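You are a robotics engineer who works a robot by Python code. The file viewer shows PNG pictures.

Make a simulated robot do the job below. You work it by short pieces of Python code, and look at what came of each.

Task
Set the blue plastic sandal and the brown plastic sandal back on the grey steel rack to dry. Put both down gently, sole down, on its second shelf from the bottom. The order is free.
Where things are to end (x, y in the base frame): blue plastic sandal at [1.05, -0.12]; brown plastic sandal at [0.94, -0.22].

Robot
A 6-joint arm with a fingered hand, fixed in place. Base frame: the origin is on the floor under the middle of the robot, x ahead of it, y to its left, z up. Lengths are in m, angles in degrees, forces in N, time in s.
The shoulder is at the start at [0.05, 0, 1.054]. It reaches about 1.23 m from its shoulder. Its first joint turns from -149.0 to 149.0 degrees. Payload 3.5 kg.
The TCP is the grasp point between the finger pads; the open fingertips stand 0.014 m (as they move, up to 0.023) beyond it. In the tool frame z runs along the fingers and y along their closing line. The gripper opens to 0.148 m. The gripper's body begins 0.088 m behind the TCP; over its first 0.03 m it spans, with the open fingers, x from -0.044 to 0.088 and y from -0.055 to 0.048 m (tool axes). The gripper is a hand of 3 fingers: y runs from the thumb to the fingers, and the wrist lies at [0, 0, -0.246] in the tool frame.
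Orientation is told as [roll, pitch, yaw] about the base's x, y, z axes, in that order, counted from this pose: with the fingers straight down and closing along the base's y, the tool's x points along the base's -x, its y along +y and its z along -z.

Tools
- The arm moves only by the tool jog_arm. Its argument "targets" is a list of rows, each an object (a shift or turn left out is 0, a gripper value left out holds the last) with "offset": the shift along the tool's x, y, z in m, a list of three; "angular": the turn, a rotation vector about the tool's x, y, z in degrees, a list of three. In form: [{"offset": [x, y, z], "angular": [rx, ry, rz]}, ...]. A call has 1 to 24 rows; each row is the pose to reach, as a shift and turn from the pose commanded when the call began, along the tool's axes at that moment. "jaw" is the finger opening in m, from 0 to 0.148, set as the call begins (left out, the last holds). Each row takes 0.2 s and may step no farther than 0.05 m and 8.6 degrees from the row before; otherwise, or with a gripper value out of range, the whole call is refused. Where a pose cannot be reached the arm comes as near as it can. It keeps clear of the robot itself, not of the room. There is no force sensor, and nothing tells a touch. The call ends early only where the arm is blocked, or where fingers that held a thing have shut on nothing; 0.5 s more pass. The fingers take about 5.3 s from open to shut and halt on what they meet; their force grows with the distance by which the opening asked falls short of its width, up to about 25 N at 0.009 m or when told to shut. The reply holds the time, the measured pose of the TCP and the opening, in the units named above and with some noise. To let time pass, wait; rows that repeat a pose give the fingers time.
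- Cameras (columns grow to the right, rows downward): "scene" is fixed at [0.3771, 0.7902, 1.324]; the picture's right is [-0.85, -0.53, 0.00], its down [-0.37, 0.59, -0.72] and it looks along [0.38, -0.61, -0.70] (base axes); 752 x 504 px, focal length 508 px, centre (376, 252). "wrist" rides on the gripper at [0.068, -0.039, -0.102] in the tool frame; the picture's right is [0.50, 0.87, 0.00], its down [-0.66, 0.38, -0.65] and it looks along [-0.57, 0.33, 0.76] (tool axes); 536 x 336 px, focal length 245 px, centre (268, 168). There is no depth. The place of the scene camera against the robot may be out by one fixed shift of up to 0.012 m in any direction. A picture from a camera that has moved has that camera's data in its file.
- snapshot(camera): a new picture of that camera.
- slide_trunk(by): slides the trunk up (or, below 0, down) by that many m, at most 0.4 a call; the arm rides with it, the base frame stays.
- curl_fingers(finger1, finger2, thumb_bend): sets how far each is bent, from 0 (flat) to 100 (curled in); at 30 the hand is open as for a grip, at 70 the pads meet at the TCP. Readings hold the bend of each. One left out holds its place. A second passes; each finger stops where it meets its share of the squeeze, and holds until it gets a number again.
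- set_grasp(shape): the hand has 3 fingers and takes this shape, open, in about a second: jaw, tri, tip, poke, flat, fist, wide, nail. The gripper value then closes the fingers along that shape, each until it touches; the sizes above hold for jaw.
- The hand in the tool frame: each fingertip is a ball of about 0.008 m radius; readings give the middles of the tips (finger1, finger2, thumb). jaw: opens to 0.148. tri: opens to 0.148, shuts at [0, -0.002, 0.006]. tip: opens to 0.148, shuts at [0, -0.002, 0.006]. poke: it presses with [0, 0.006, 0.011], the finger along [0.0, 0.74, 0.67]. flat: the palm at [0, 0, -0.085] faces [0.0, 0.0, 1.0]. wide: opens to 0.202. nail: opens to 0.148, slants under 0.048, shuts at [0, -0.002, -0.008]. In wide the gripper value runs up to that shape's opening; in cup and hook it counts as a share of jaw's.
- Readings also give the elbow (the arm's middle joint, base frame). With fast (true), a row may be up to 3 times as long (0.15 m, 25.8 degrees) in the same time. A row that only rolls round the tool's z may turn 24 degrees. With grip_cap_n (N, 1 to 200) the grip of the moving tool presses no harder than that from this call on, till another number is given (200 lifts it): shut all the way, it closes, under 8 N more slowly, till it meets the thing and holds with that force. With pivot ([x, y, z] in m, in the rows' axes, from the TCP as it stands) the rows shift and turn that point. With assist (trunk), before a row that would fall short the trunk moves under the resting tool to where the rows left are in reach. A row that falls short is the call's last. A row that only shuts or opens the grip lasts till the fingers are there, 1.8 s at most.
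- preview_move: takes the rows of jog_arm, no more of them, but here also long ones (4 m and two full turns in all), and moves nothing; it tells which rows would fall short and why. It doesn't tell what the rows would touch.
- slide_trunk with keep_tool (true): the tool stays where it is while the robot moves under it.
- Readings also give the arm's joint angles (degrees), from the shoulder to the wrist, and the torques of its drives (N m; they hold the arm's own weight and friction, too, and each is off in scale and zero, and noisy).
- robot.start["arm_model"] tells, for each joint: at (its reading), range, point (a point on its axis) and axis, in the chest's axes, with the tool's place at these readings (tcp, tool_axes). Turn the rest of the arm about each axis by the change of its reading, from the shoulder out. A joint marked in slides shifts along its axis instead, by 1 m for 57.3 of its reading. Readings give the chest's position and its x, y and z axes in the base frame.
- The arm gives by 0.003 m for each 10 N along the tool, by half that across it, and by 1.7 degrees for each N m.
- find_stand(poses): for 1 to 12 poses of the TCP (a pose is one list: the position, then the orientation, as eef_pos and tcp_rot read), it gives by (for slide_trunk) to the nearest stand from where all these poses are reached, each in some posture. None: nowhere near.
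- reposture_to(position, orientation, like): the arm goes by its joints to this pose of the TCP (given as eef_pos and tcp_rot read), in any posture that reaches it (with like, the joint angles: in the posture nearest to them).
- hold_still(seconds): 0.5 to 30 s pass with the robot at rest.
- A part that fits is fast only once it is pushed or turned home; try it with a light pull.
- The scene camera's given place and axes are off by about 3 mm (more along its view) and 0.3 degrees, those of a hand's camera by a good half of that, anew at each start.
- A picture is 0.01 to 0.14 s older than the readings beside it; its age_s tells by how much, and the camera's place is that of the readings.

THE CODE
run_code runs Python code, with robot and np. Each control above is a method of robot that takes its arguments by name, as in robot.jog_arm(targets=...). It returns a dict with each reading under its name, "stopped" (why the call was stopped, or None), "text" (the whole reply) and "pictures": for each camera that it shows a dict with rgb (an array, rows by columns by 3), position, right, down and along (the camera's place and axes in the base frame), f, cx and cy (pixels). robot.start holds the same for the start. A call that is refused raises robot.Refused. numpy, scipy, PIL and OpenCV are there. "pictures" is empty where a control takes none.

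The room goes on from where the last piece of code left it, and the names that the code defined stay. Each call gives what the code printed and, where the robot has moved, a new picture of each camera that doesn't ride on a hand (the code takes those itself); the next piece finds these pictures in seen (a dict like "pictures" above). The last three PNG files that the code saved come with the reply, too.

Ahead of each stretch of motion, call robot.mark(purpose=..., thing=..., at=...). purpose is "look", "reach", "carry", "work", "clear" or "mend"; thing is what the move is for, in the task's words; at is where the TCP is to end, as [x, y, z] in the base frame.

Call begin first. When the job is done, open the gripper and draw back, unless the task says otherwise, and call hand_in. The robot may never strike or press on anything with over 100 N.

Request:
begin()

```text
The code runs in /workdir/runs/start0.
t: 0.0
eef_pos: [0.6151, 0.125, 0.808]
tcp_rot: [-0.1, 0.0, 0.0]
gripper_width: 0.1477
shape: jaw
bend: [30.0, 30.0, 30.0]
fingertips: [[0.071, 0.0409, 0.0057], [-0.0716, 0.0407, 0.0063], [-0.0008, -0.0818, 0.0062]]
joint angles: [-12.5, 0.0, 4.7, 3.3, 0.0, -90.0, -77.5]
joint torques: [-0.01, 0.02, 0.18, 0.05, -0.03, -0.03, 0.01]
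elbow: [0.5183, 0.1082, 1.0541]
trunk travel left (down, up): [-0.569, 0.401]
chest position: [-0.0005, 0.0003, 1.0545]
chest axes: [[1.0, 0.0, 0.0], [0.0, 1.0, -0.0001], [0.0, 0.0001, 1.0]]
at 0 s; pictures: scene
```

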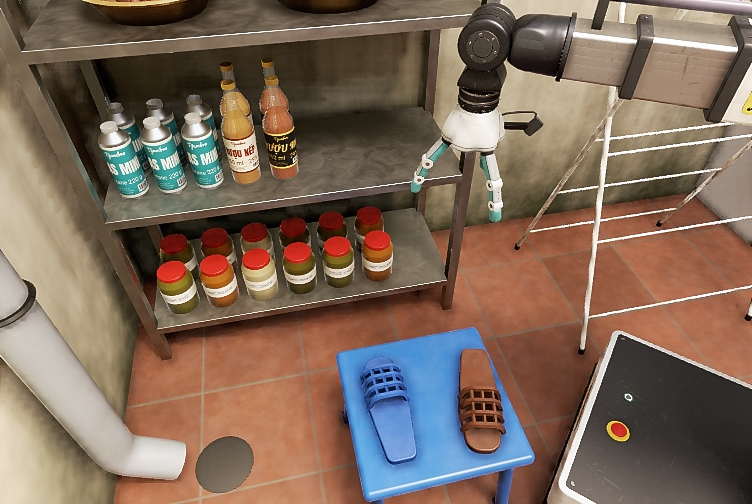

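```python
from PIL import Image
import json
s=robot.start
for k,v in s.items():
    if k not in('pictures',): print(k, v)
for k,v in s['pictures'].items():
    print(k,{a:b for a,b in v.items() if a!='rgb'})
sc=s['pictures']['scene']
Image.fromarray(sc['rgb']).resize((1504,1008),Image.LANCZOS).save('scene0.png')
r=robot.snapshot(camera='wrist')
w=r['pictures']['wrist']
print({a:b for a,b in w.items() if a!='rgb'})
Image.fromarray(w['rgb']).resize((1072*3//2,672*3//2),Image.LANCZOS).save('w0.png')
```

```text
stopped None
text t: 0.0
eef_pos: [0.6151, 0.125, 0.808]
tcp_rot: [-0.1, 0.0, 0.0]
gripper_width: 0.1477
shape: jaw
bend: [30.0, 30.0, 30.0]
fingertips: [[0.071, 0.0409, 0.0057], [-0.0716, 0.0407, 0.0063], [-0.0008, -0.0818, 0.0062]]
joint angles: [-12.5, 0.0, 4.7, 3.3, 0.0, -90.0, -77.5]
joint torques: [-0.01, 0.02, 0.18, 0.05, -0.03, -0.03, 0.01]
elbow: [0.5183, 0.1082, 1.0541]
trunk travel left (down, up): [-0.569, 0.401]
chest position: [-0.0005, 0.0003, 1.0545]
chest axes: [[1.0, 0.0, 0.0], [0.0, 1.0, -0.0001], [0.0, 0.0001, 1.0]]
t 0.0
eef_pos [0.6151, 0.125, 0.808]
tcp_rot [-0.1, 0.0, 0.0]
gripper_width 0.1477
shape jaw
bend [30.0, 30.0, 30.0]
fingertips [[0.071, 0.0409, 0.0057], [-0.0716, 0.0407, 0.0063], [-0.0008, -0.0818, 0.0062]]
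joint angles [-12.5, 0.0, 4.7, 3.3, 0.0, -90.0, -77.5]
joint torques [-0.01, 0.02, 0.18, 0.05, -0.03, -0.03, 0.01]
elbow [0.5183, 0.1082, 1.0541]
trunk travel left (down, up) [-0.569, 0.401]
chest position [-0.0005, 0.0003, 1.0545]
chest axes [[1.0, 0.0, 0.0], [0.0, 1.0, -0.0001], [0.0, 0.0001, 1.0]]
arm_model {'at': [-12.51, 0.0, 4.73, 3.25, -0.01, -90.0, -77.49], 'range': [[-147.0, 147.0], [0.0, 0.0], [0.0, 16.0], [0.0, 16.0], [-164.0, 164.0], [-115.0, 115.0], [-172.0, 172.0]], 'point': [[0.05, -0.0001, -0.1099], [0.05, -0.0001, 0.0001], [0.4429, 0.0871, 0.0001], [0.5178, 0.1037, 0.0001], [0.5178, 0.1037, 0.0001], [0.6155, 0.1254, 0.0001], [0.6155, 0.1254, -0.0649]], 'axis': [[0.0, 0.0001, -1.0], [0.0, 0.0, 0.0], [0.9763, 0.2166, 0.0], [0.9763, 0.2166, 0.0], [0.9763, 0.2166, 0.0], [0.2166, -0.9763, 0.0], [0.0, 0.0, -1.0]], 'slides': [False, False, True, True, False, False, False], 'tcp': [0.6155, 0.1254, -0.2456], 'tool_axes': [[-1.0, 0.0, 0.0], [0.0, 1.0, 0.0], [0.0, 0.0, -1.0]]}
scene {'position': array([0.3771, 0.7902, 1.324 ]), 'right': array([-0.8475, -0.5308,  0.    ]), 'down': array([-0.3698,  0.5905, -0.7173]), 'along': array([ 0.3807, -0.6079, -0.6968]), 'f': 508.1, 'cx': 376.0, 'cy': 252.0, 'age_s': 0.123}
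wrist {'position': array([0.5491, 0.086 , 0.9114]), 'right': array([-0.5002,  0.8659,  0.001 ]), 'down': array([0.6559, 0.3781, 0.6532]), 'along': array([ 0.5653,  0.3273, -0.7571]), 'f': 245.4, 'cx': 268.0, 'cy': 168.0, 'age_s': 0.099}
{'position': array([0.5491, 0.086 , 0.9114]), 'right': array([-0.5002,  0.8659,  0.001 ]), 'down': array([0.6559, 0.3781, 0.6532]), 'along': array([ 0.5653,  0.3273, -0.7571]), 'f': 245.4, 'cx': 268.0, 'cy': 168.0, 'age_s': 0.099}
at 0 s; pictures: scene0.png, w0.png
```

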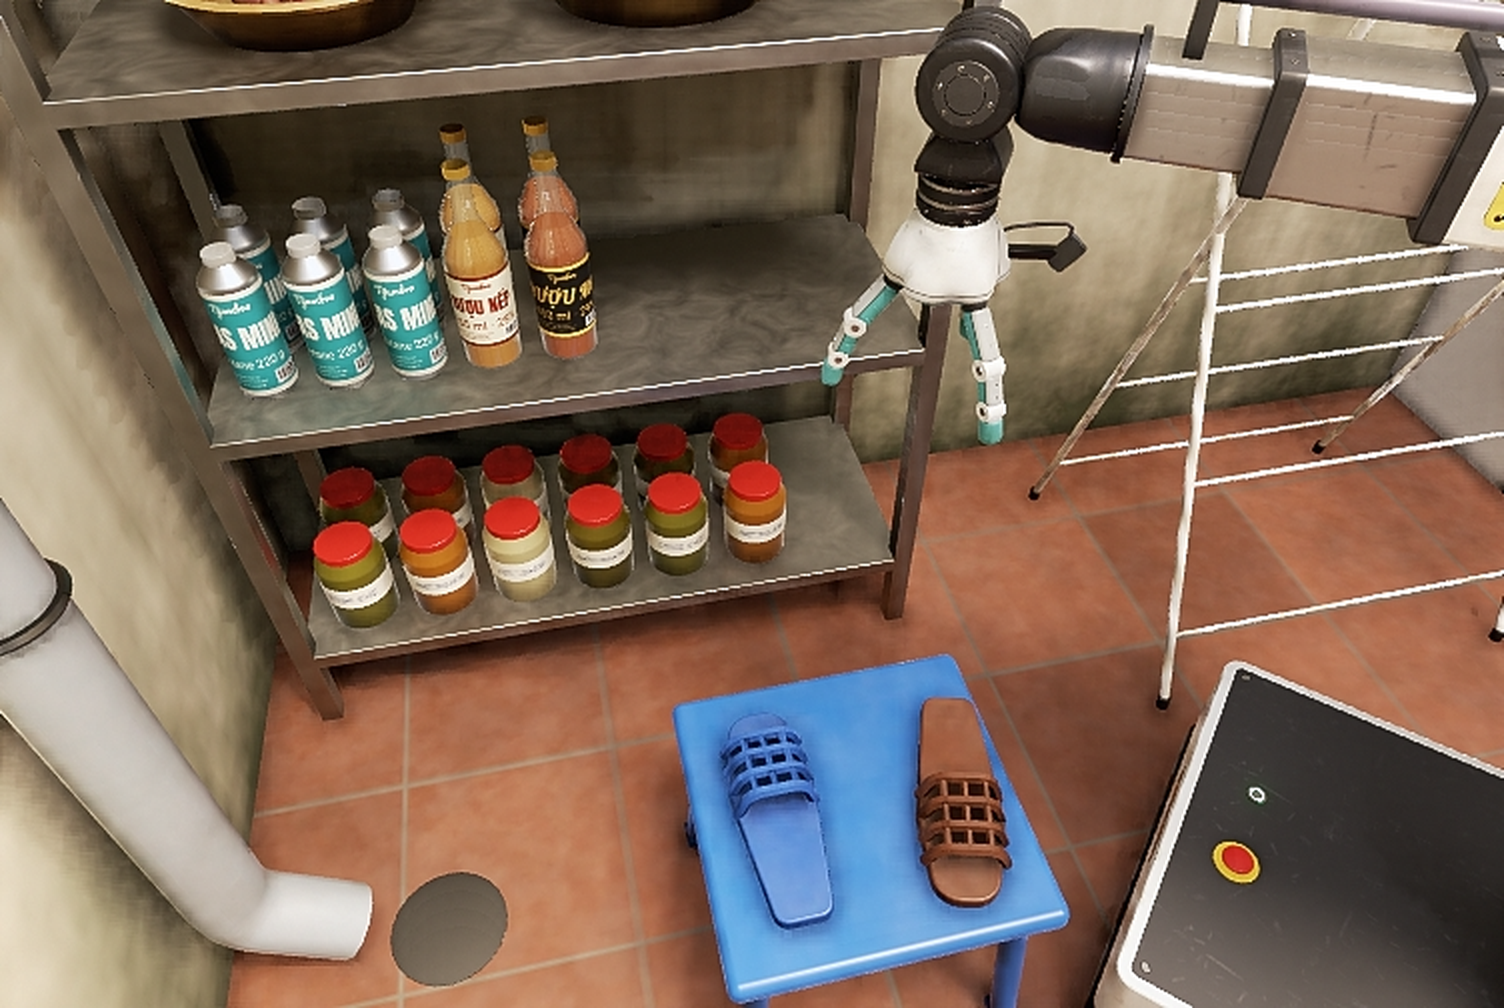

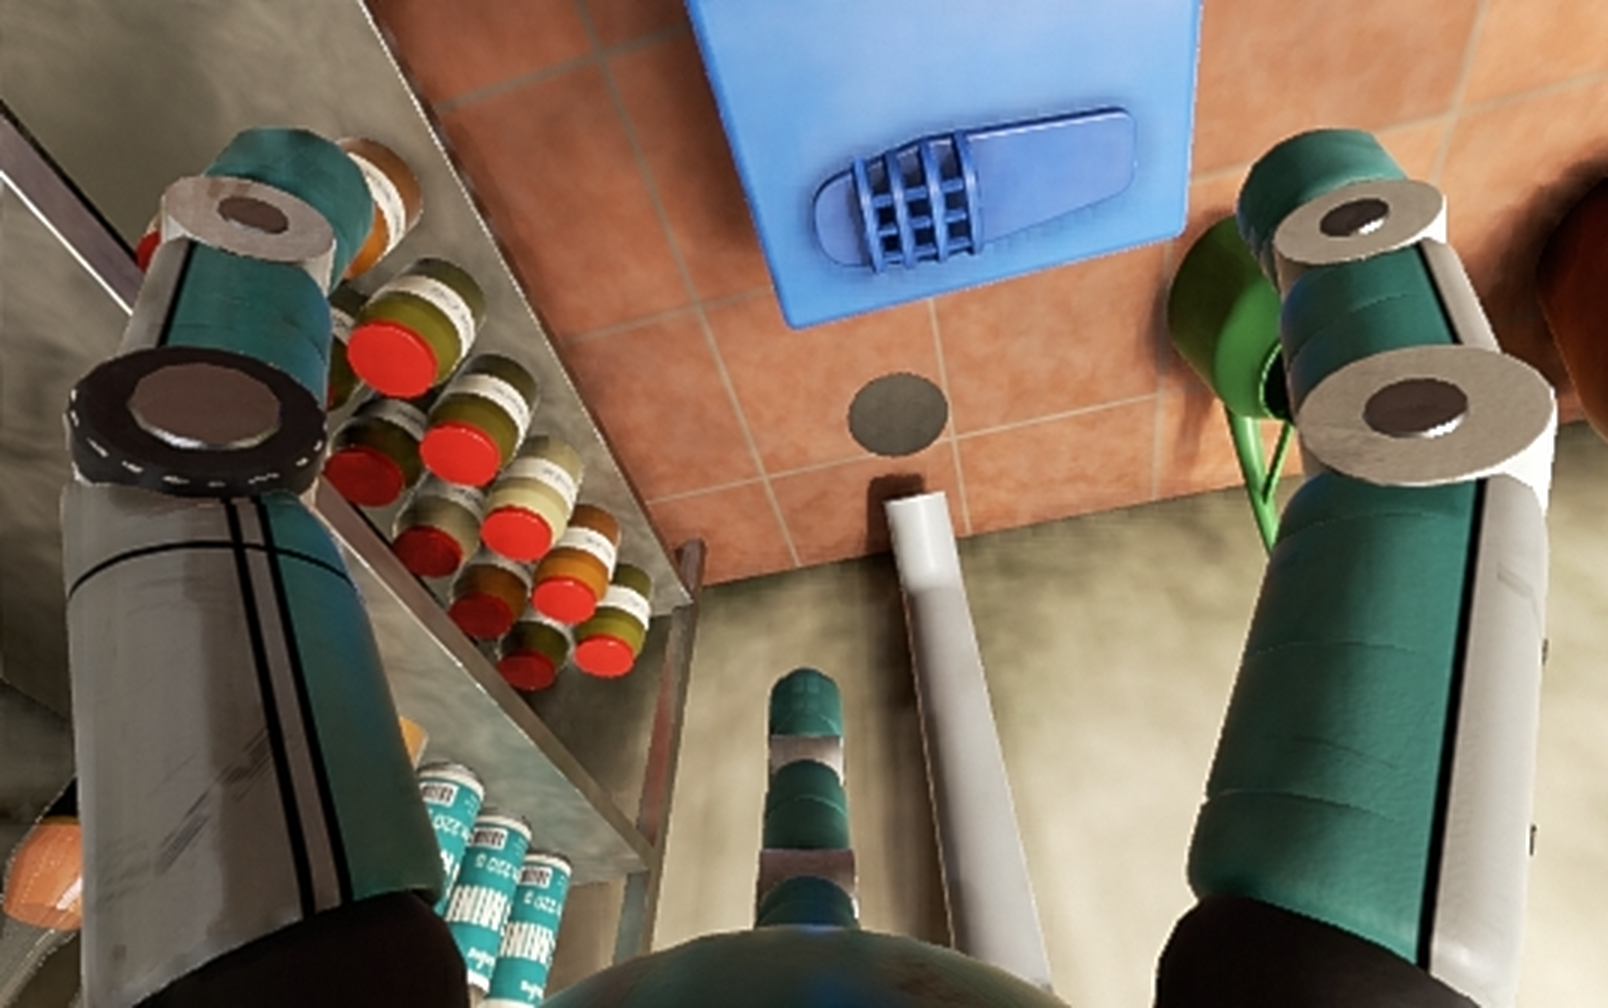

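```python
def ray(c,u,v):
    d=np.array(c['along'])+np.array(c['right'])*(u-c['cx'])/c['f']+np.array(c['down'])*(v-c['cy'])/c['f']
    return np.array(c['position']),d/np.linalg.norm(d)
def onz(c,u,v,z):
    p,d=ray(c,u,v); return p+d*(z-p[2])/d[2]
def tri(*obs):
    A=np.zeros((3,3));b=np.zeros(3);rs=[]
    for c,u,v in obs:
        p,d=ray(c,u,v);M=np.eye(3)-np.outer(d,d);A+=M;b+=M@p;rs.append((M,p))
    x=np.linalg.solve(A,b)
    return x,[round(float(np.linalg.norm(M@(x-p))),4) for M,p in rs]
def proj(c,P):
    q=np.array(P)-c['position'];z=q@c['along']
    return np.array([c['cx']+c['f']*(q@c['right'])/z,c['cy']+c['f']*(q@c['down'])/z]).T
from PIL import ImageDraw
def crop(c,box,k,name,pts=None,grid=20):
    im=Image.fromarray(c['rgb']).crop(box).resize(((box[2]-box[0])*k,(box[3]-box[1])*k),Image.BICUBIC)
    d=ImageDraw.Draw(im)
    if grid:
        for x in range((box[0]//grid+1)*grid,box[2],grid):
            d.line([((x-box[0])*k,0),((x-box[0])*k,8)],fill='yellow');d.text(((x-box[0])*k+2,8),str(x),fill='yellow')
        for y in range((box[1]//grid+1)*grid,box[3],grid):
            d.line([(0,(y-box[1])*k),(8,(y-box[1])*k)],fill='yellow');d.text((10,(y-box[1])*k-5),str(y),fill='yellow')
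    if pts is not None:
        for P in pts:
            u,v=proj(c,P);x=(u-box[0])*k;y=(v-box[1])*k
            d.ellipse([x-2,y-2,x+2,y+2],fill='lime')
    im.save(name)
np.set_printoptions(precision=4,suppress=True)
w0=w
print('stool',tri((sc,336.5,354),(w0,790/3,328/3)),tri((sc,366,500),(w0,1186/3,233/3)))
print('drain',tri((sc,449/2,928/2),(w0,898/3,414/3)))
print('rack foot',tri((sc,332/2,718/2),(w0,692/3,541/3)),onz(sc,332/2,718/2,0),onz(sc,894/2,618/2,0))
print('shelf2 corner',tri((sc,213/2,446/2),(w0,645/3,868/3)))
crop(sc,(320,310,550,504),6,'a.png')
crop(sc,(280,0,520,330),4,'b.png')
crop(w0,(220,0,420,130),7,'c.png')
```

```text
stool (array([0.8362, 0.2371, 0.2858]), [0.0007, 0.0007]) (array([0.5904, 0.4843, 0.2888]), [0.0011, 0.0011])
drain (array([ 1.0163,  0.5181, -0.0109]), [0.0026, 0.0026])
rack foot (array([ 1.4262,  0.3661, -0.0342]), [0.0023, 0.0023]) [1.397  0.3777 0.    ] [ 0.7532 -0.2588  0.    ]
shelf2 corner (array([1.3894, 0.362 , 0.5449]), [0.0006, 0.0006])
at 0 s; pictures: a.png, b.png, c.png
```

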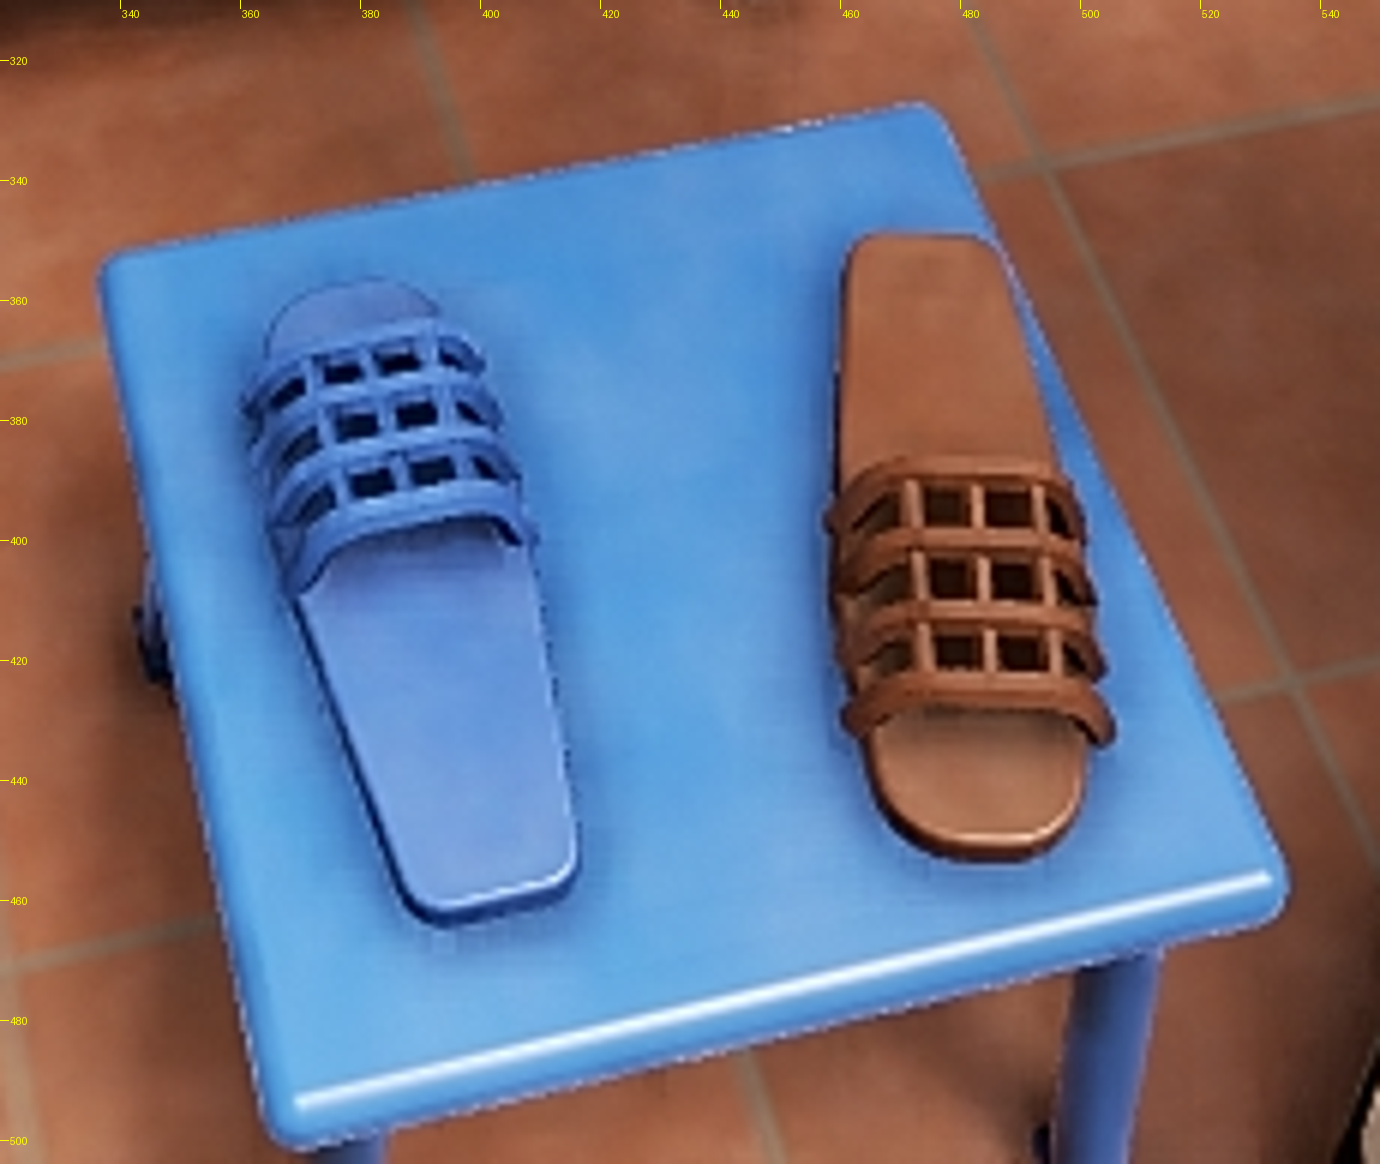

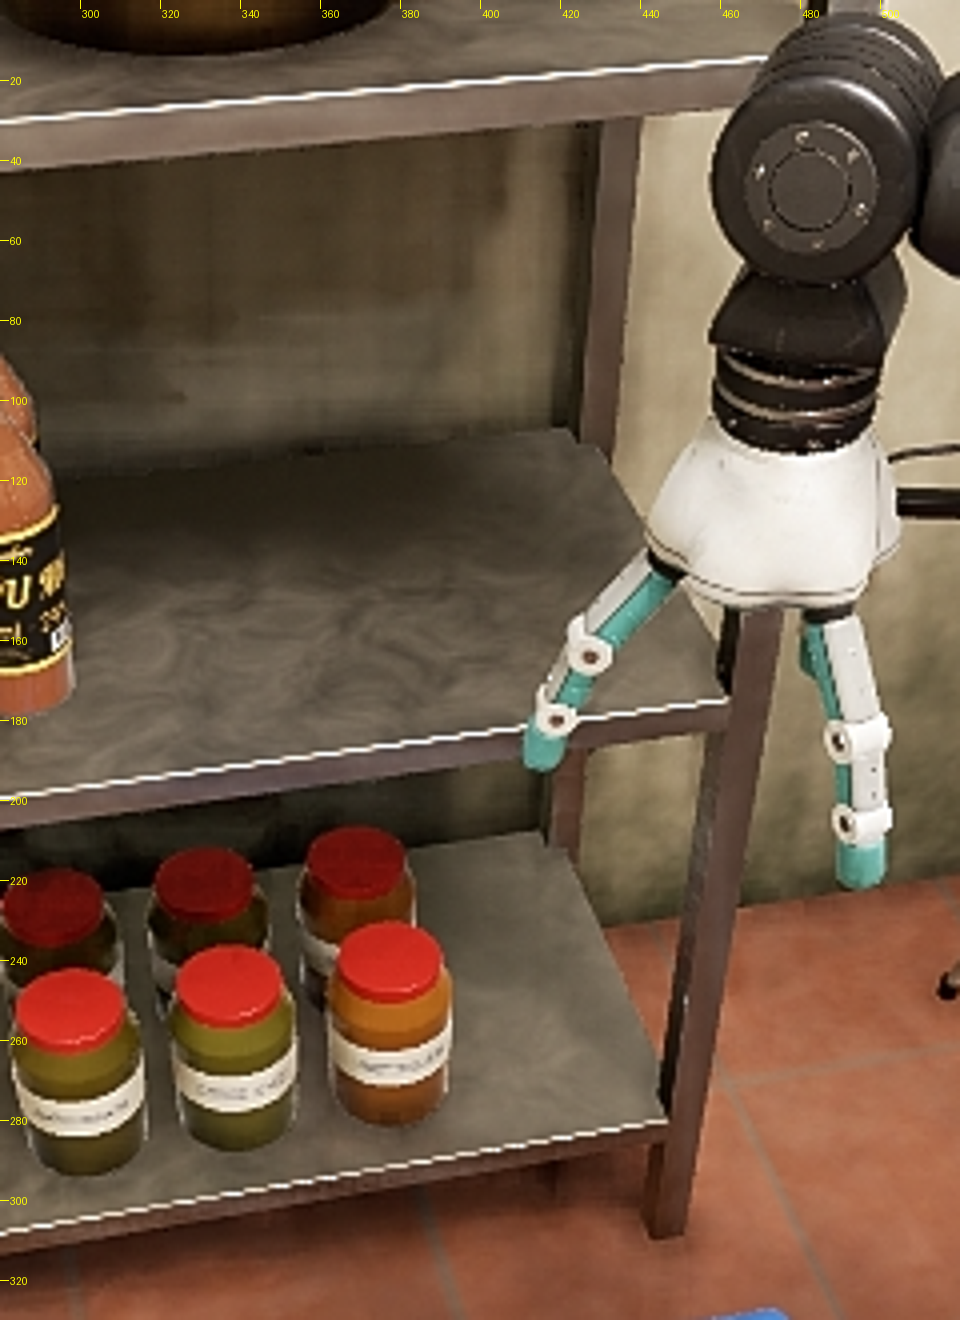

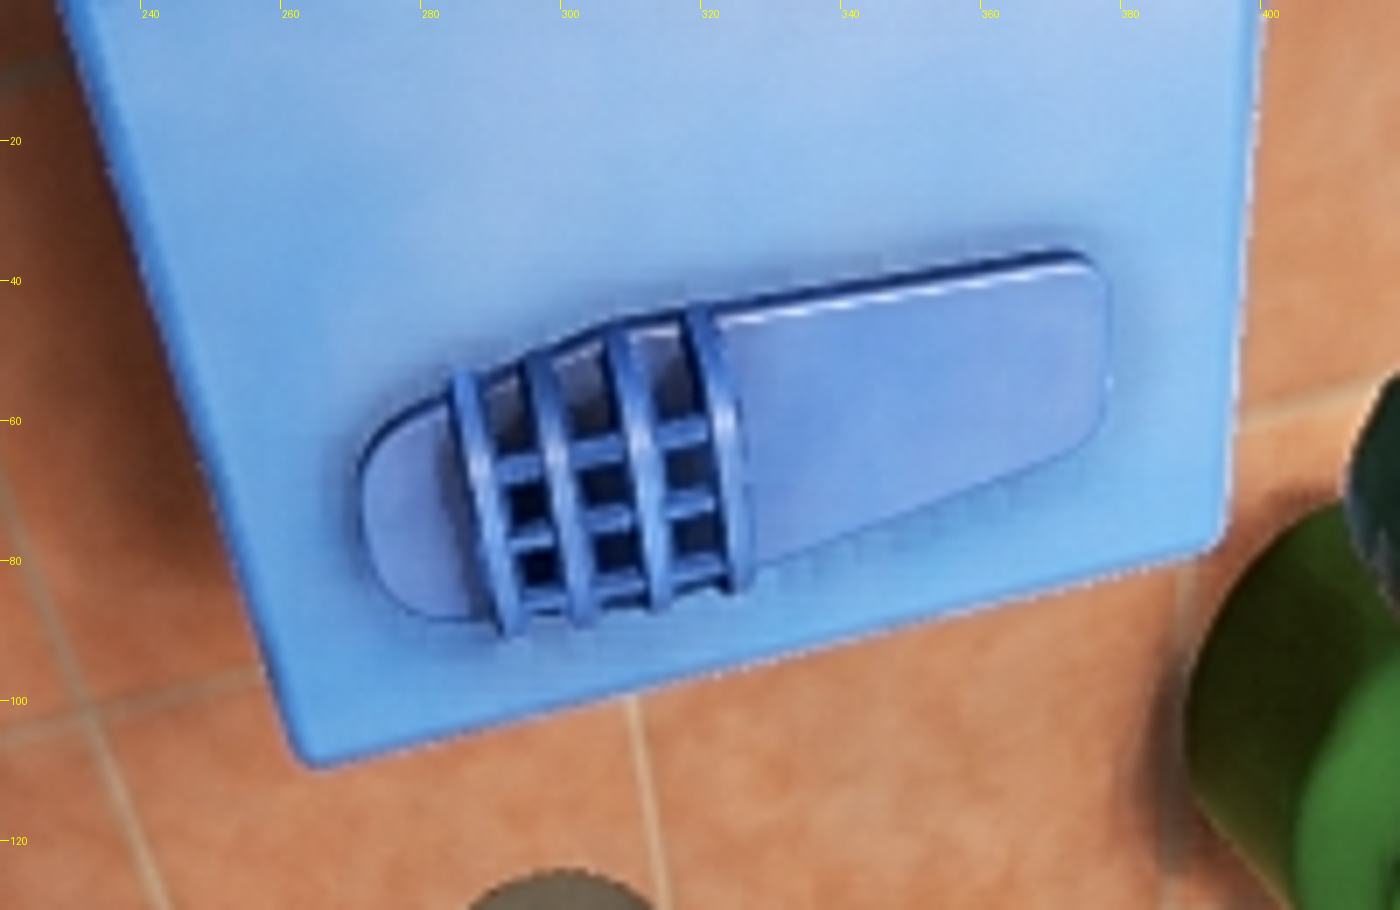

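```python
S=lambda x,y:(sc,320+x/6,310+y/6)
W=lambda x,y:(w0,220+x/7,y/7)
for a,b in [((428,352),(520,465)),((367,365),(530,533)),((315,375),(545,597)),((447,408),(597,452)),((387,418),(607,520)),((326,432),(620,585)),((465,465),(680,433)),((402,475),(690,503)),((342,490),(700,568)),
            ((570,868),(1095,265)),((418,905),(1095,435)),((350,280),(360,520)),((535,540),(695,305)),((292,590),(740,592)),((245,408),(510,637))]:
    print(a,tri(S(*a),W(*b)))
print('rack')
B=lambda x,y:(sc,280+x/4,y/4)
for z in (0.54,0.55,0.56,0.58):
    print(z,onz(sc,213/2,446/2,z),onz(*B(727,702),z),onz(*B(0,797),z),onz(*B(570,430),z),onz(*B(600,448),z))
crop(sc,(0,0,320,370),4,'a.png')
crop(w0,(0,0,270,336),4,'b.png')
```

```text
(428, 352) (array([0.6841, 0.2327, 0.3404]), [0.0014, 0.0014])
(367, 365) (array([0.7012, 0.2485, 0.3383]), [0.0014, 0.0014])
(315, 375) (array([0.7151, 0.2641, 0.3414]), [0.0007, 0.0007])
(447, 408) (array([0.6665, 0.251 , 0.343 ]), [0.0002, 0.0002])
(387, 418) (array([0.6827, 0.2664, 0.3433]), [0.0004, 0.0004])
(326, 432) (array([0.6984, 0.2832, 0.3431]), [0.0005, 0.0005])
(465, 465) (array([0.648 , 0.2694, 0.346 ]), [0.0002, 0.0002])
(402, 475) (array([0.6643, 0.2855, 0.3469]), [0.0008, 0.0008])
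(342, 490) (array([0.6797, 0.3017, 0.3462]), [0.0007, 0.0007])
(570, 868) (array([0.5488, 0.3639, 0.3104]), [0.0017, 0.0017])
(418, 905) (array([0.586 , 0.4024, 0.3111]), [0.0014, 0.0014])
(350, 280) (array([0.7359, 0.203 , 0.3088]), [0.0024, 0.0024])
(535, 540) (array([0.6209, 0.2619, 0.3072]), [0.0006, 0.0006])
(292, 590) (array([0.6847, 0.3305, 0.3163]), [0.001, 0.001])
(245, 408) (array([0.7428, 0.2721, 0.3072]), [0.0003, 0.0003])
rack
0.54 [1.3948 0.3598 0.54  ] [ 0.7677 -0.2569  0.54  ] [1.1068 0.0735 0.54  ] [ 1.0267 -0.5214  0.54  ] [ 0.9936 -0.5088  0.54  ]
0.55 [1.3818 0.3653 0.55  ] [ 0.7627 -0.2435  0.55  ] [1.0975 0.0826 0.55  ] [ 1.0184 -0.5046  0.55  ] [ 0.9857 -0.4922  0.55  ]
0.56 [1.3688 0.3708 0.56  ] [ 0.7577 -0.2302  0.56  ] [1.0882 0.0918 0.56  ] [ 1.0101 -0.4879  0.56  ] [ 0.9779 -0.4756  0.56  ]
0.58 [1.3428 0.3817 0.58  ] [ 0.7478 -0.2035  0.58  ] [1.0696 0.1101 0.58  ] [ 0.9935 -0.4544  0.58  ] [ 0.9622 -0.4425  0.58  ]
at 0 s; pictures: a.png, b.png
```

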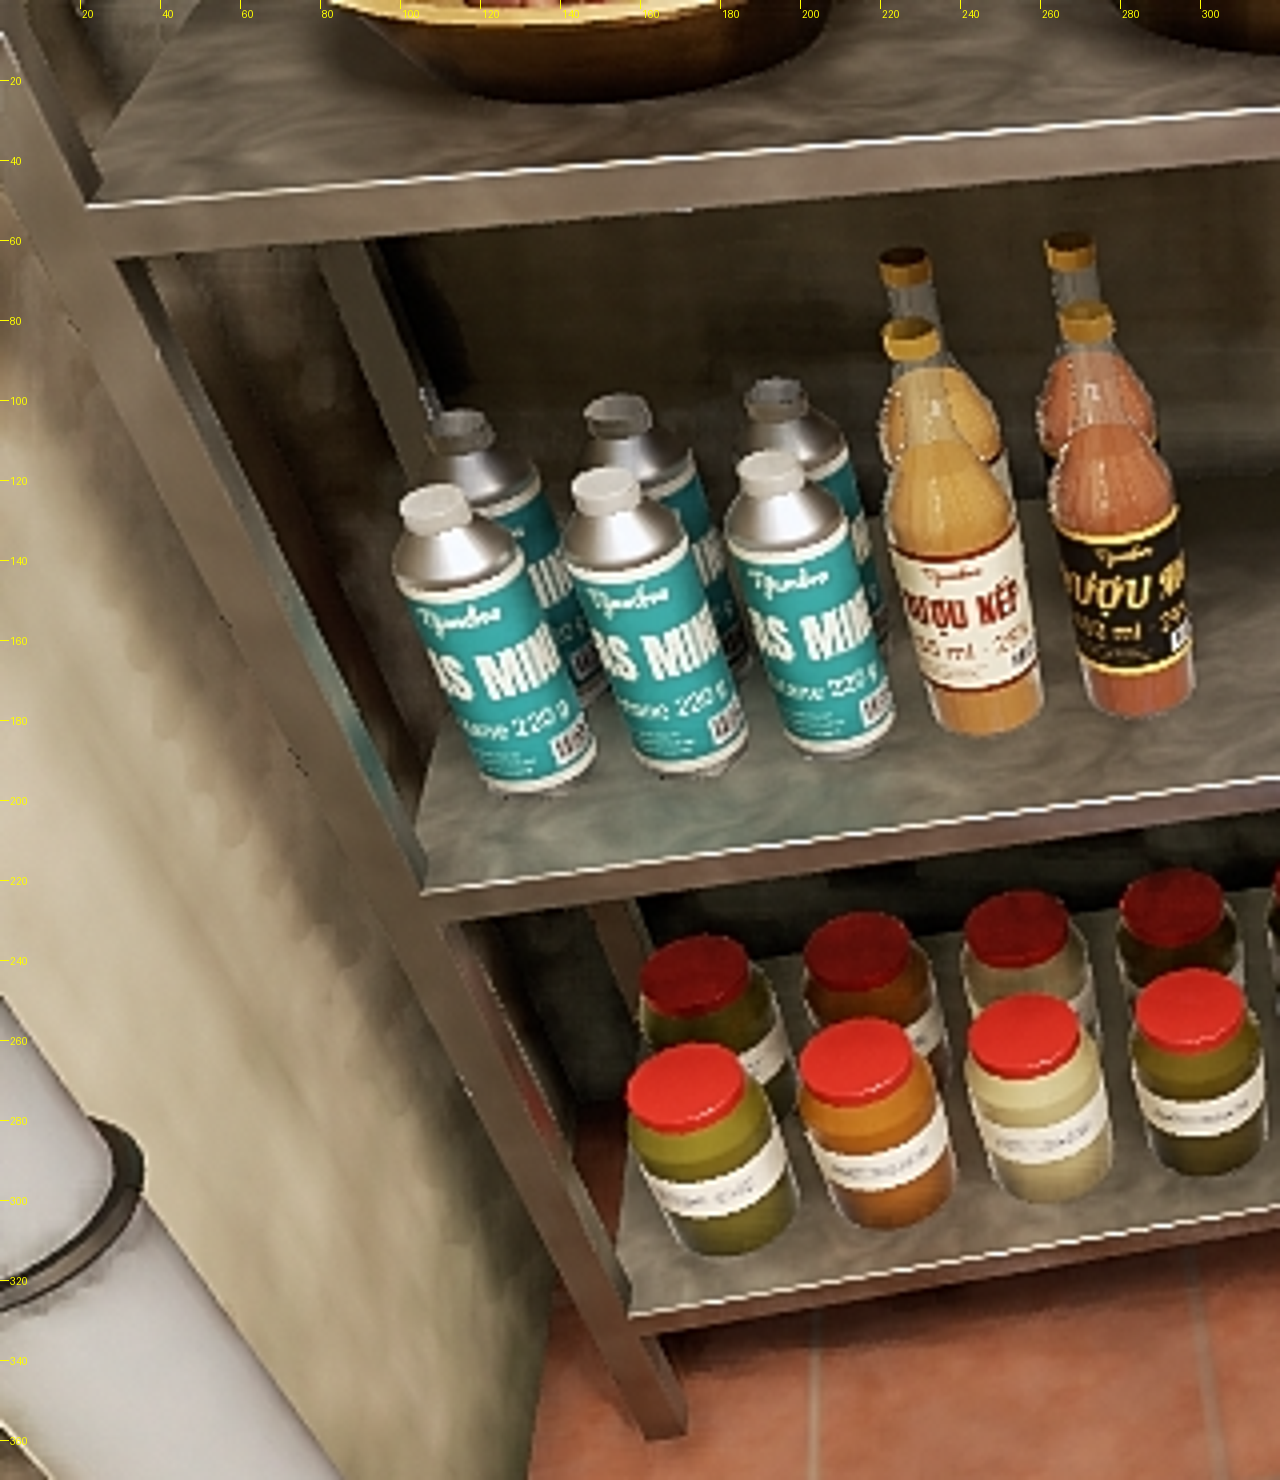

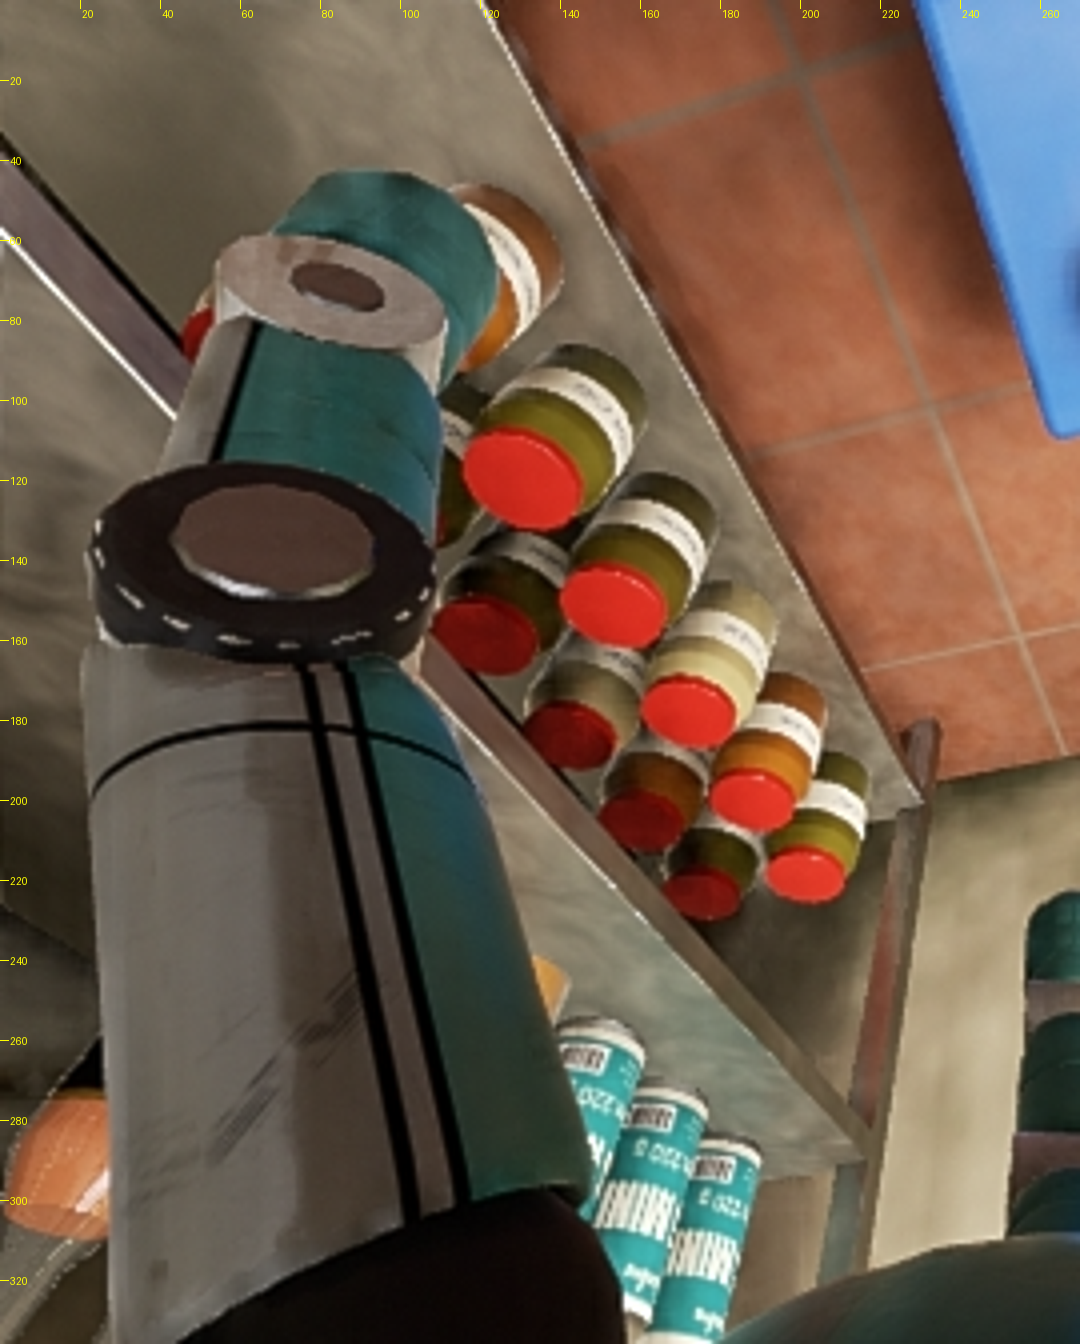

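```python
def plane(c,a,b):
    p,d1=ray(c,*a);_,d2=ray(c,*b);n=np.cross(d1,d2);return p,n/np.linalg.norm(n)
def onplane(c,u,v,pl):
    p,d=ray(c,u,v);return p+d*((pl[0]-p)@pl[1])/(d@pl[1])
pl2=plane(w0,(0,229/4),(800/4,1087/4))
a=onplane(sc,422/4,893/4,pl2);b=onplane(*B(727,702),pl2);print('shelf2',a,b)
pl1=plane(w0,(480/4,0),(918/4,797/4))
a1=onplane(sc,631/4,1317/4,pl1);b1=onplane(*B(665,1122),pl1);print('shelf1',a1,b1)
e=(a-b);e[2]=0;e/=np.linalg.norm(e);nin=np.array([e[1],-e[0],0]);print(e,nin,np.degrees(np.arctan2(e[1],e[0])))
fp=(b,nin)
for nm,uv in dict(s3top=(87/4,207/4),s3bot=(117/4,260/4),s3topR=(280+760/4,60/4),s3botR=(280+730/4,107/4),s2botR=(280+700/4,735/4),footR=(280+665/4,1238/4),footL=(668/4,1438/4),postR=(280+770/4,700/4)).items():
    print(nm,onplane(sc,*uv,fp))
O=b.copy()
def rk(P): 
    P=np.array(P,float); return np.array([(P-O)@e,(P-O)@nin,P[2]])
print('targets',rk([1.05,-.12,0]),rk([.94,-.22,0]),'shoulder',rk([.05,0,0]))
zs=b[2]
print('back',rk(onz(*B(570,430),zs)),'bottle front',rk(onz(sc,1140/4,716/4,zs)),'bottle right',rk(onz(sc,1196/4,680/4,zs)))
for nm,xy in dict(heelL=(850,240),heelR=(992,240),heelM=(920,234),toe=(985,846),s4L=(828,520),s4R=(1085,520),s1L=(845,725),s1R=(1112,732)).items(): print(nm,onz(*S(*xy),0.31))
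for xy,z in [((912,502),.346),((977,505),.346),((1040,507),.346),((920,575),.343),((984,579),.343),((1048,582),.343),((924,649),.34),((990,652),.34),((1056,655),.34)]: print(onz(*S(*xy),z))
for xy in [(100,262),(930,100),(1290,900),(275,1140)]: print('stool',onz(*S(*xy),.287))
```

```text
shelf2 [1.3771 0.3696 0.5545] [ 0.7747 -0.2757  0.5259]
shelf1 [1.3825 0.3665 0.1472] [ 0.7692 -0.2565  0.1337]
[0.6824 0.731  0.    ] [ 0.731  -0.6824  0.    ] 46.96845993248278
s3top [1.3768 0.3692 0.9535]
s3bot [1.3757 0.368  0.9294]
s3topR [ 0.7977 -0.2511  0.9397]
s3botR [ 0.8071 -0.241   0.9171]
s2botR [ 0.7859 -0.2637  0.5019]
footR [ 0.7653 -0.2858 -0.0384]
footL [1.3867 0.3798 0.0081]
postR [ 0.7533 -0.2987  0.5218]
targets [0.3017 0.095  0.    ] [0.1535 0.0828 0.    ] shoulder [-0.293  -0.7179  0.    ]
back [-0.0169  0.3764  0.5259] bottle front [0.4577 0.1056 0.5259] bottle right [0.4157 0.1368 0.5259]
heelL [0.5792 0.0817 0.31  ]
heelR [0.5313 0.0517 0.31  ]
heelM [0.5568 0.0643 0.31  ]
toe [0.4346 0.2824 0.31  ]
s4L [0.5331 0.1989 0.31  ]
s4R [0.4527 0.1485 0.31  ]
s1L [0.4936 0.2682 0.31  ]
s1R [0.4133 0.221  0.31  ]
[0.5052 0.1974 0.346 ]
[0.485  0.1862 0.346 ]
[0.4656 0.175  0.346 ]
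[0.4913 0.2205 0.343 ]
[0.4716 0.2099 0.343 ]
[0.4521 0.1991 0.343 ]
[0.4788 0.2438 0.34  ]
[0.459  0.2327 0.34  ]
[0.4392 0.2216 0.34  ]
stool [0.8366 0.2365 0.287 ]
stool [ 0.5855 -0.0171  0.287 ]
stool [0.3395 0.2329 0.287 ]
stool [0.5922 0.4841 0.287 ]
at 0 s; pictures: none, as the robot has not moved
```

```python
from scipy.spatial.transform import Rotation as Rot, Slerp
R0=np.diag([-1.,1,-1])
def Rof(rpy): return Rot.from_euler('xyz',rpy,degrees=True).as_matrix()@R0
def rpyof(R): return Rot.from_matrix(R@R0.T).as_euler('xyz',degrees=True)
def tips(r): return np.array(r['eef_pos'])+np.array(r['fingertips'])@Rof(r['tcp_rot']).T
crop(sc,(390,90,560,240),7,'a.png',pts=list(tips(s))+[w0['position']])
crop(sc,(450,0,752,140),5,'b.png',pts=[[0.6155,0.1254,1.0545],s['elbow'],np.array(s['elbow'])+[0,0,.05],np.array(s['elbow'])+[0,0,.075],np.array(s['elbow'])+[0,0,.1]])
cp=np.array([0.6153,0.1252,0.8085]);cR=Rof([0,0,0])
def row(p,R,p0=None,Rr=None):
    p0=cp if p0 is None else p0;Rr=cR if Rr is None else Rr
    return dict(offset=[float(x) for x in Rr.T@(np.array(p)-p0)],angular=[float(x) for x in Rot.from_matrix(Rr.T@R).as_rotvec(degrees=True)])
print(robot.preview_move(targets=[row([0.64,0.33,0.45],Rof([0,0,-45])),row([0.64,0.33,0.305],Rof([0,0,-45])),row([0.8,0.1,0.6],Rof([0,0,-45])),row([1.03,-0.08,0.58],Rof([0,0,-45])),row([1.04,-0.085,0.58],Rof([0,0,-45])),row([1.06,-0.1,0.58],Rof([0,0,-45]))])['text'])
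for x in (1.02,1.03,1.04,1.045,1.05): print(x,robot.find_stand(poses=[[x,-0.085,0.57,0,0,-45]])['text'])
```

```text
would fall short: row 1, 2, 3, 4, 5, 6 (row 1: the arm can't take that pose from this posture; short by 0.413 m and 45.0 degrees; no clear posture reaches the last pose from here; with assist the robot looks for a place from which the rows are in reach)
fingertips at the last pose, as now bent (base frame): [[1.039, -0.021, 0.574], [1.139, -0.121, 0.574], [1.002, -0.158, 0.574]]
1.02 by: None
1.03 by: None
1.04 by: None
1.045 by: None
1.05 by: None
at 0 s; pictures: scene, a.png, b.png
```

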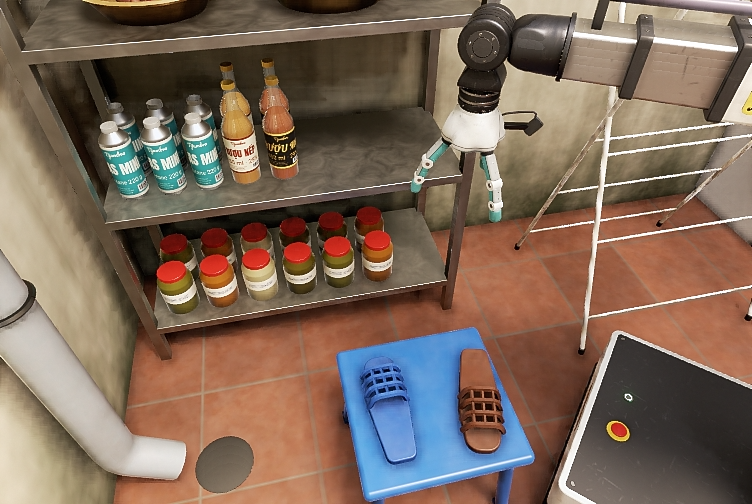

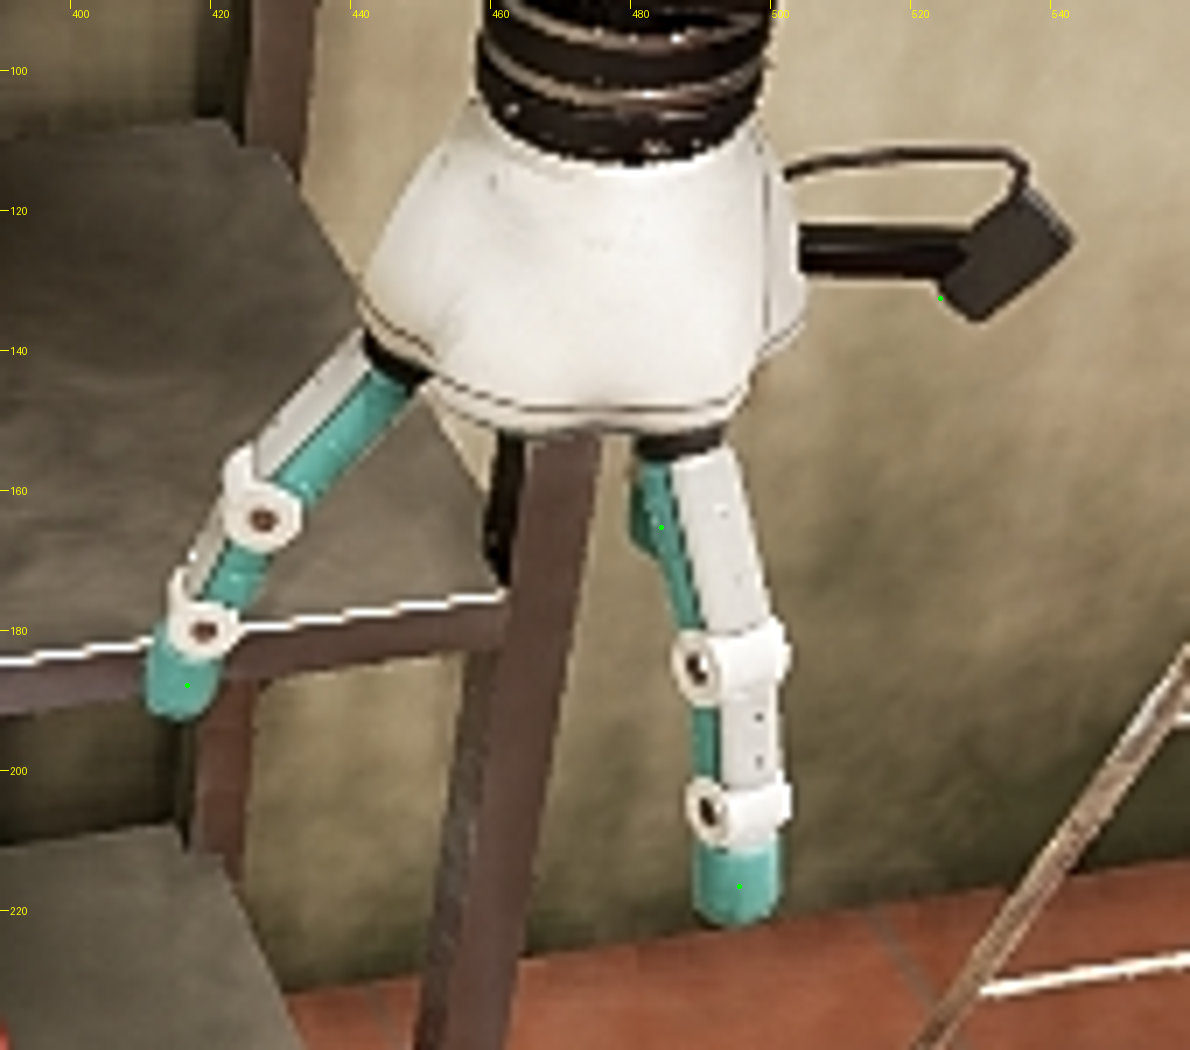

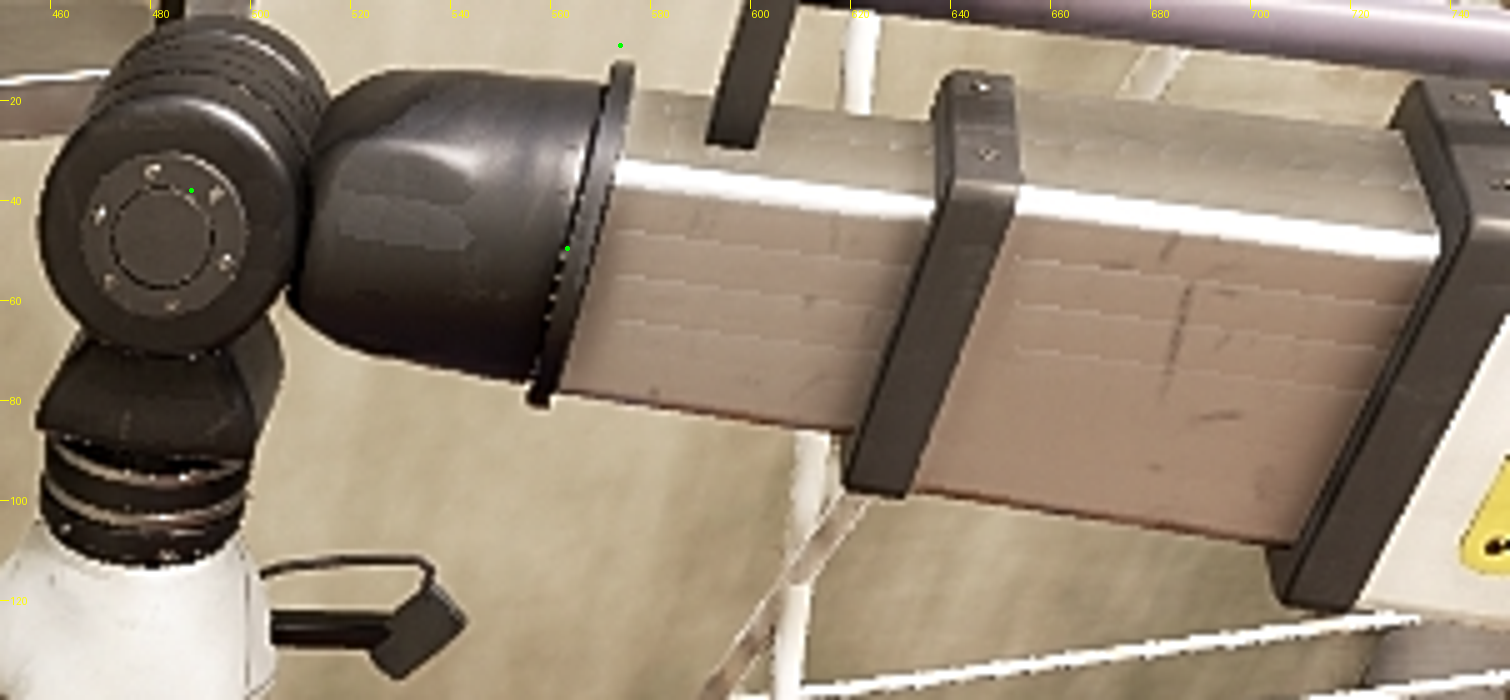

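```python
def pv(p,rpy,**k):
    t=robot.preview_move(targets=[row(p,Rof(rpy))],**k)['text'];return t.split('\nfingertips')[0]
for x in (0.8,0.95,1.0,1.02,1.03,1.04,1.05,1.06): print(x,pv([x,-0.085,0.8085],[0,0,-45]))
for dz in (-.01,-.02,-.04,-.06,-.1,-.2,.02,.05,.1): print(dz,pv(cp+[0,0,dz],[0,0,0]))
for z in (.3,.305,.31,.55,.56,.57,.58): print(z,robot.find_stand(poses=[[.8,-0.085,z,0,0,-45]])['text'])
```

```text
0.8 every row is in reach
0.95 every row is in reach
1.0 every row is in reach
1.02 every row is in reach
1.03 every row is in reach
1.04 every row is in reach
1.05 would fall short: row 1 (row 1: joint 2, 3 at its end (1 is at the shoulder); short by 0.011 m and 1.0 degrees; no clear posture reaches the last pose from here; with assist the robot looks for a place from which the rows are in reach)
1.06 would fall short: row 1 (row 1: joint 2, 3 at its end (1 is at the shoulder); short by 0.022 m and 2.0 degrees; no clear posture reaches the last pose from here; with assist the robot looks for a place from which the rows are in reach)
-0.01 would fall short: row 1 (row 1: the arm can't take that pose from this posture; short by 0.01 m and 0.0 degrees; no clear posture reaches the last pose from here; with assist the robot looks for a place from which the rows are in reach)
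-0.02 would fall short: row 1 (row 1: the arm can't take that pose from this posture; short by 0.02 m and 0.0 degrees; no clear posture reaches the last pose from here; with assist the robot looks for a place from which the rows are in reach)
-0.04 would fall short: row 1 (row 1: the arm can't take that pose from this posture; short by 0.039 m and 0.0 degrees; no clear posture reaches the last pose from here; with assist the robot looks for a place from which the rows are in reach)
-0.06 would fall short: row 1 (row 1: the arm can't take that pose from this posture; short by 0.06 m and 0.0 degrees; no clear posture reaches the last pose from here; with assist the robot looks for a place from which the rows are in reach)
-0.1 would fall short: row 1 (row 1: the arm can't take that pose from this posture; short by 0.099 m and 0.0 degrees; the last pose is in reach with the trunk moved by -0.1 m; with assist the robot looks for a place from which the rows are in reach)
-0.2 would fall short: row 1 (row 1: the arm can't take that pose from this posture; short by 0.199 m and 0.0 degrees; the last pose is in reach with the trunk moved by -0.2 m; with assist the robot looks for a place from which the rows are in reach)
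0.02 would fall short: row 1 (row 1: the arm can't take that pose from this posture; short by 0.02 m and 0.0 degrees; no clear posture reaches the last pose from here; with assist the robot looks for a place from which the rows are in reach)
0.05 would fall short: row 1 (row 1: the arm can't take that pose from this posture; short by 0.051 m and 0.0 degrees; the last pose is in reach with the trunk moved by 0.05 m; with assist the robot looks for a place from which the rows are in reach)
0.1 would fall short: row 1 (row 1: the arm can't take that pose from this posture; short by 0.101 m and 0.0 degrees; the last pose is in reach with the trunk moved by 0.1 m; with assist the robot looks for a place from which the rows are in reach)
0.3 by: None
0.305 by: None
0.31 by: None
0.55 by: None
0.56 by: None
0.57 by: None
0.58 by: None
at 0 s; pictures: scene
```

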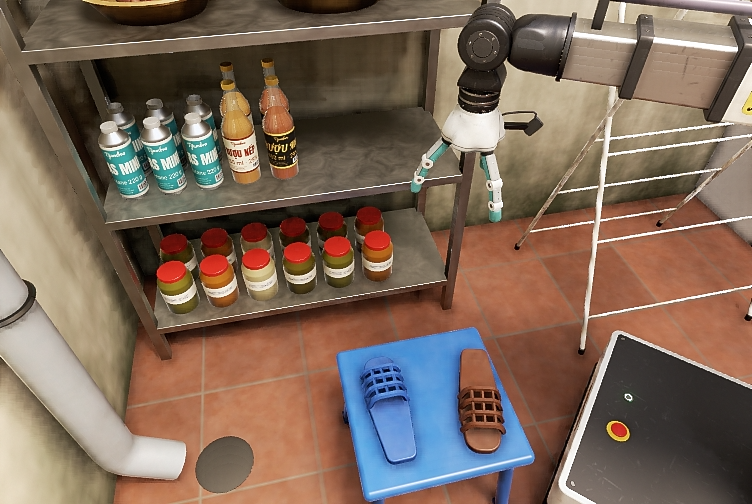

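```python
import cv2
def rect(c,ctr,ang,z,hw=(0.16,0.09),k=4000,pts=None,step=0.02):
    a=np.radians(ang);u=np.array([np.cos(a),np.sin(a),0]);v=np.array([-np.sin(a),np.cos(a),0])
    xs=np.arange(-hw[0],hw[0],1/k);ys=np.arange(hw[1],-hw[1],-1/k)
    X,Y=np.meshgrid(xs,ys);P=np.array([ctr[0],ctr[1],z])+X[...,None]*u+Y[...,None]*v
    uv=proj(c,P.reshape(-1,3)).reshape(*X.shape,2).astype(np.float32)-0.5
    im=Image.fromarray(cv2.remap(np.ascontiguousarray(c['rgb']),uv[...,0],uv[...,1],cv2.INTER_CUBIC));d=ImageDraw.Draw(im)
    for x in np.arange(-int(hw[0]/step),int(hw[0]/step)+1)*step:
        d.text(((x+hw[0])*k,2),'%d'%round(x*1000),fill='yellow')
        for y in np.arange(-int(hw[1]/step),int(hw[1]/step)+1)*step:
            px,py=(x+hw[0])*k,(hw[1]-y)*k;d.ellipse([px-1,py-1,px+1,py+1],fill='red' if abs(x)<1e-6 or abs(y)<1e-6 else 'yellow')
    for p in (pts if pts is not None else []):
        q=np.array([p[0]-ctr[0],p[1]-ctr[1],0]);px,py=(q@u+hw[0])*k,(hw[1]-q@v)*k;r_=.008*k;d.ellipse([px-r_,py-r_,px+r_,py+r_],outline='lime')
    return im
def stack(ims,name):
    W_=max(i.width for i in ims);o=Image.new('RGB',(W_,sum(i.height for i in ims)));y=0
    for i in ims:o.paste(i,(0,y));y+=i.height
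    o.save(name)
stack([rect(sc,(0.654,0.296),-45,0.31),rect(w0,(0.654,0.296),-45,0.31)],'a.png')
rect(sc,(0.496,0.173),119.3,0.31).save('b.png')
rect(sc,(0.995,-0.17),44.6,0.548,hw=(0.35,0.3),k=1600,step=0.05,pts=[[1.05,-.12],[.94,-.22]]).save('c.png')
```

```text
at 0 s; pictures: a.png, b.png, c.png
```

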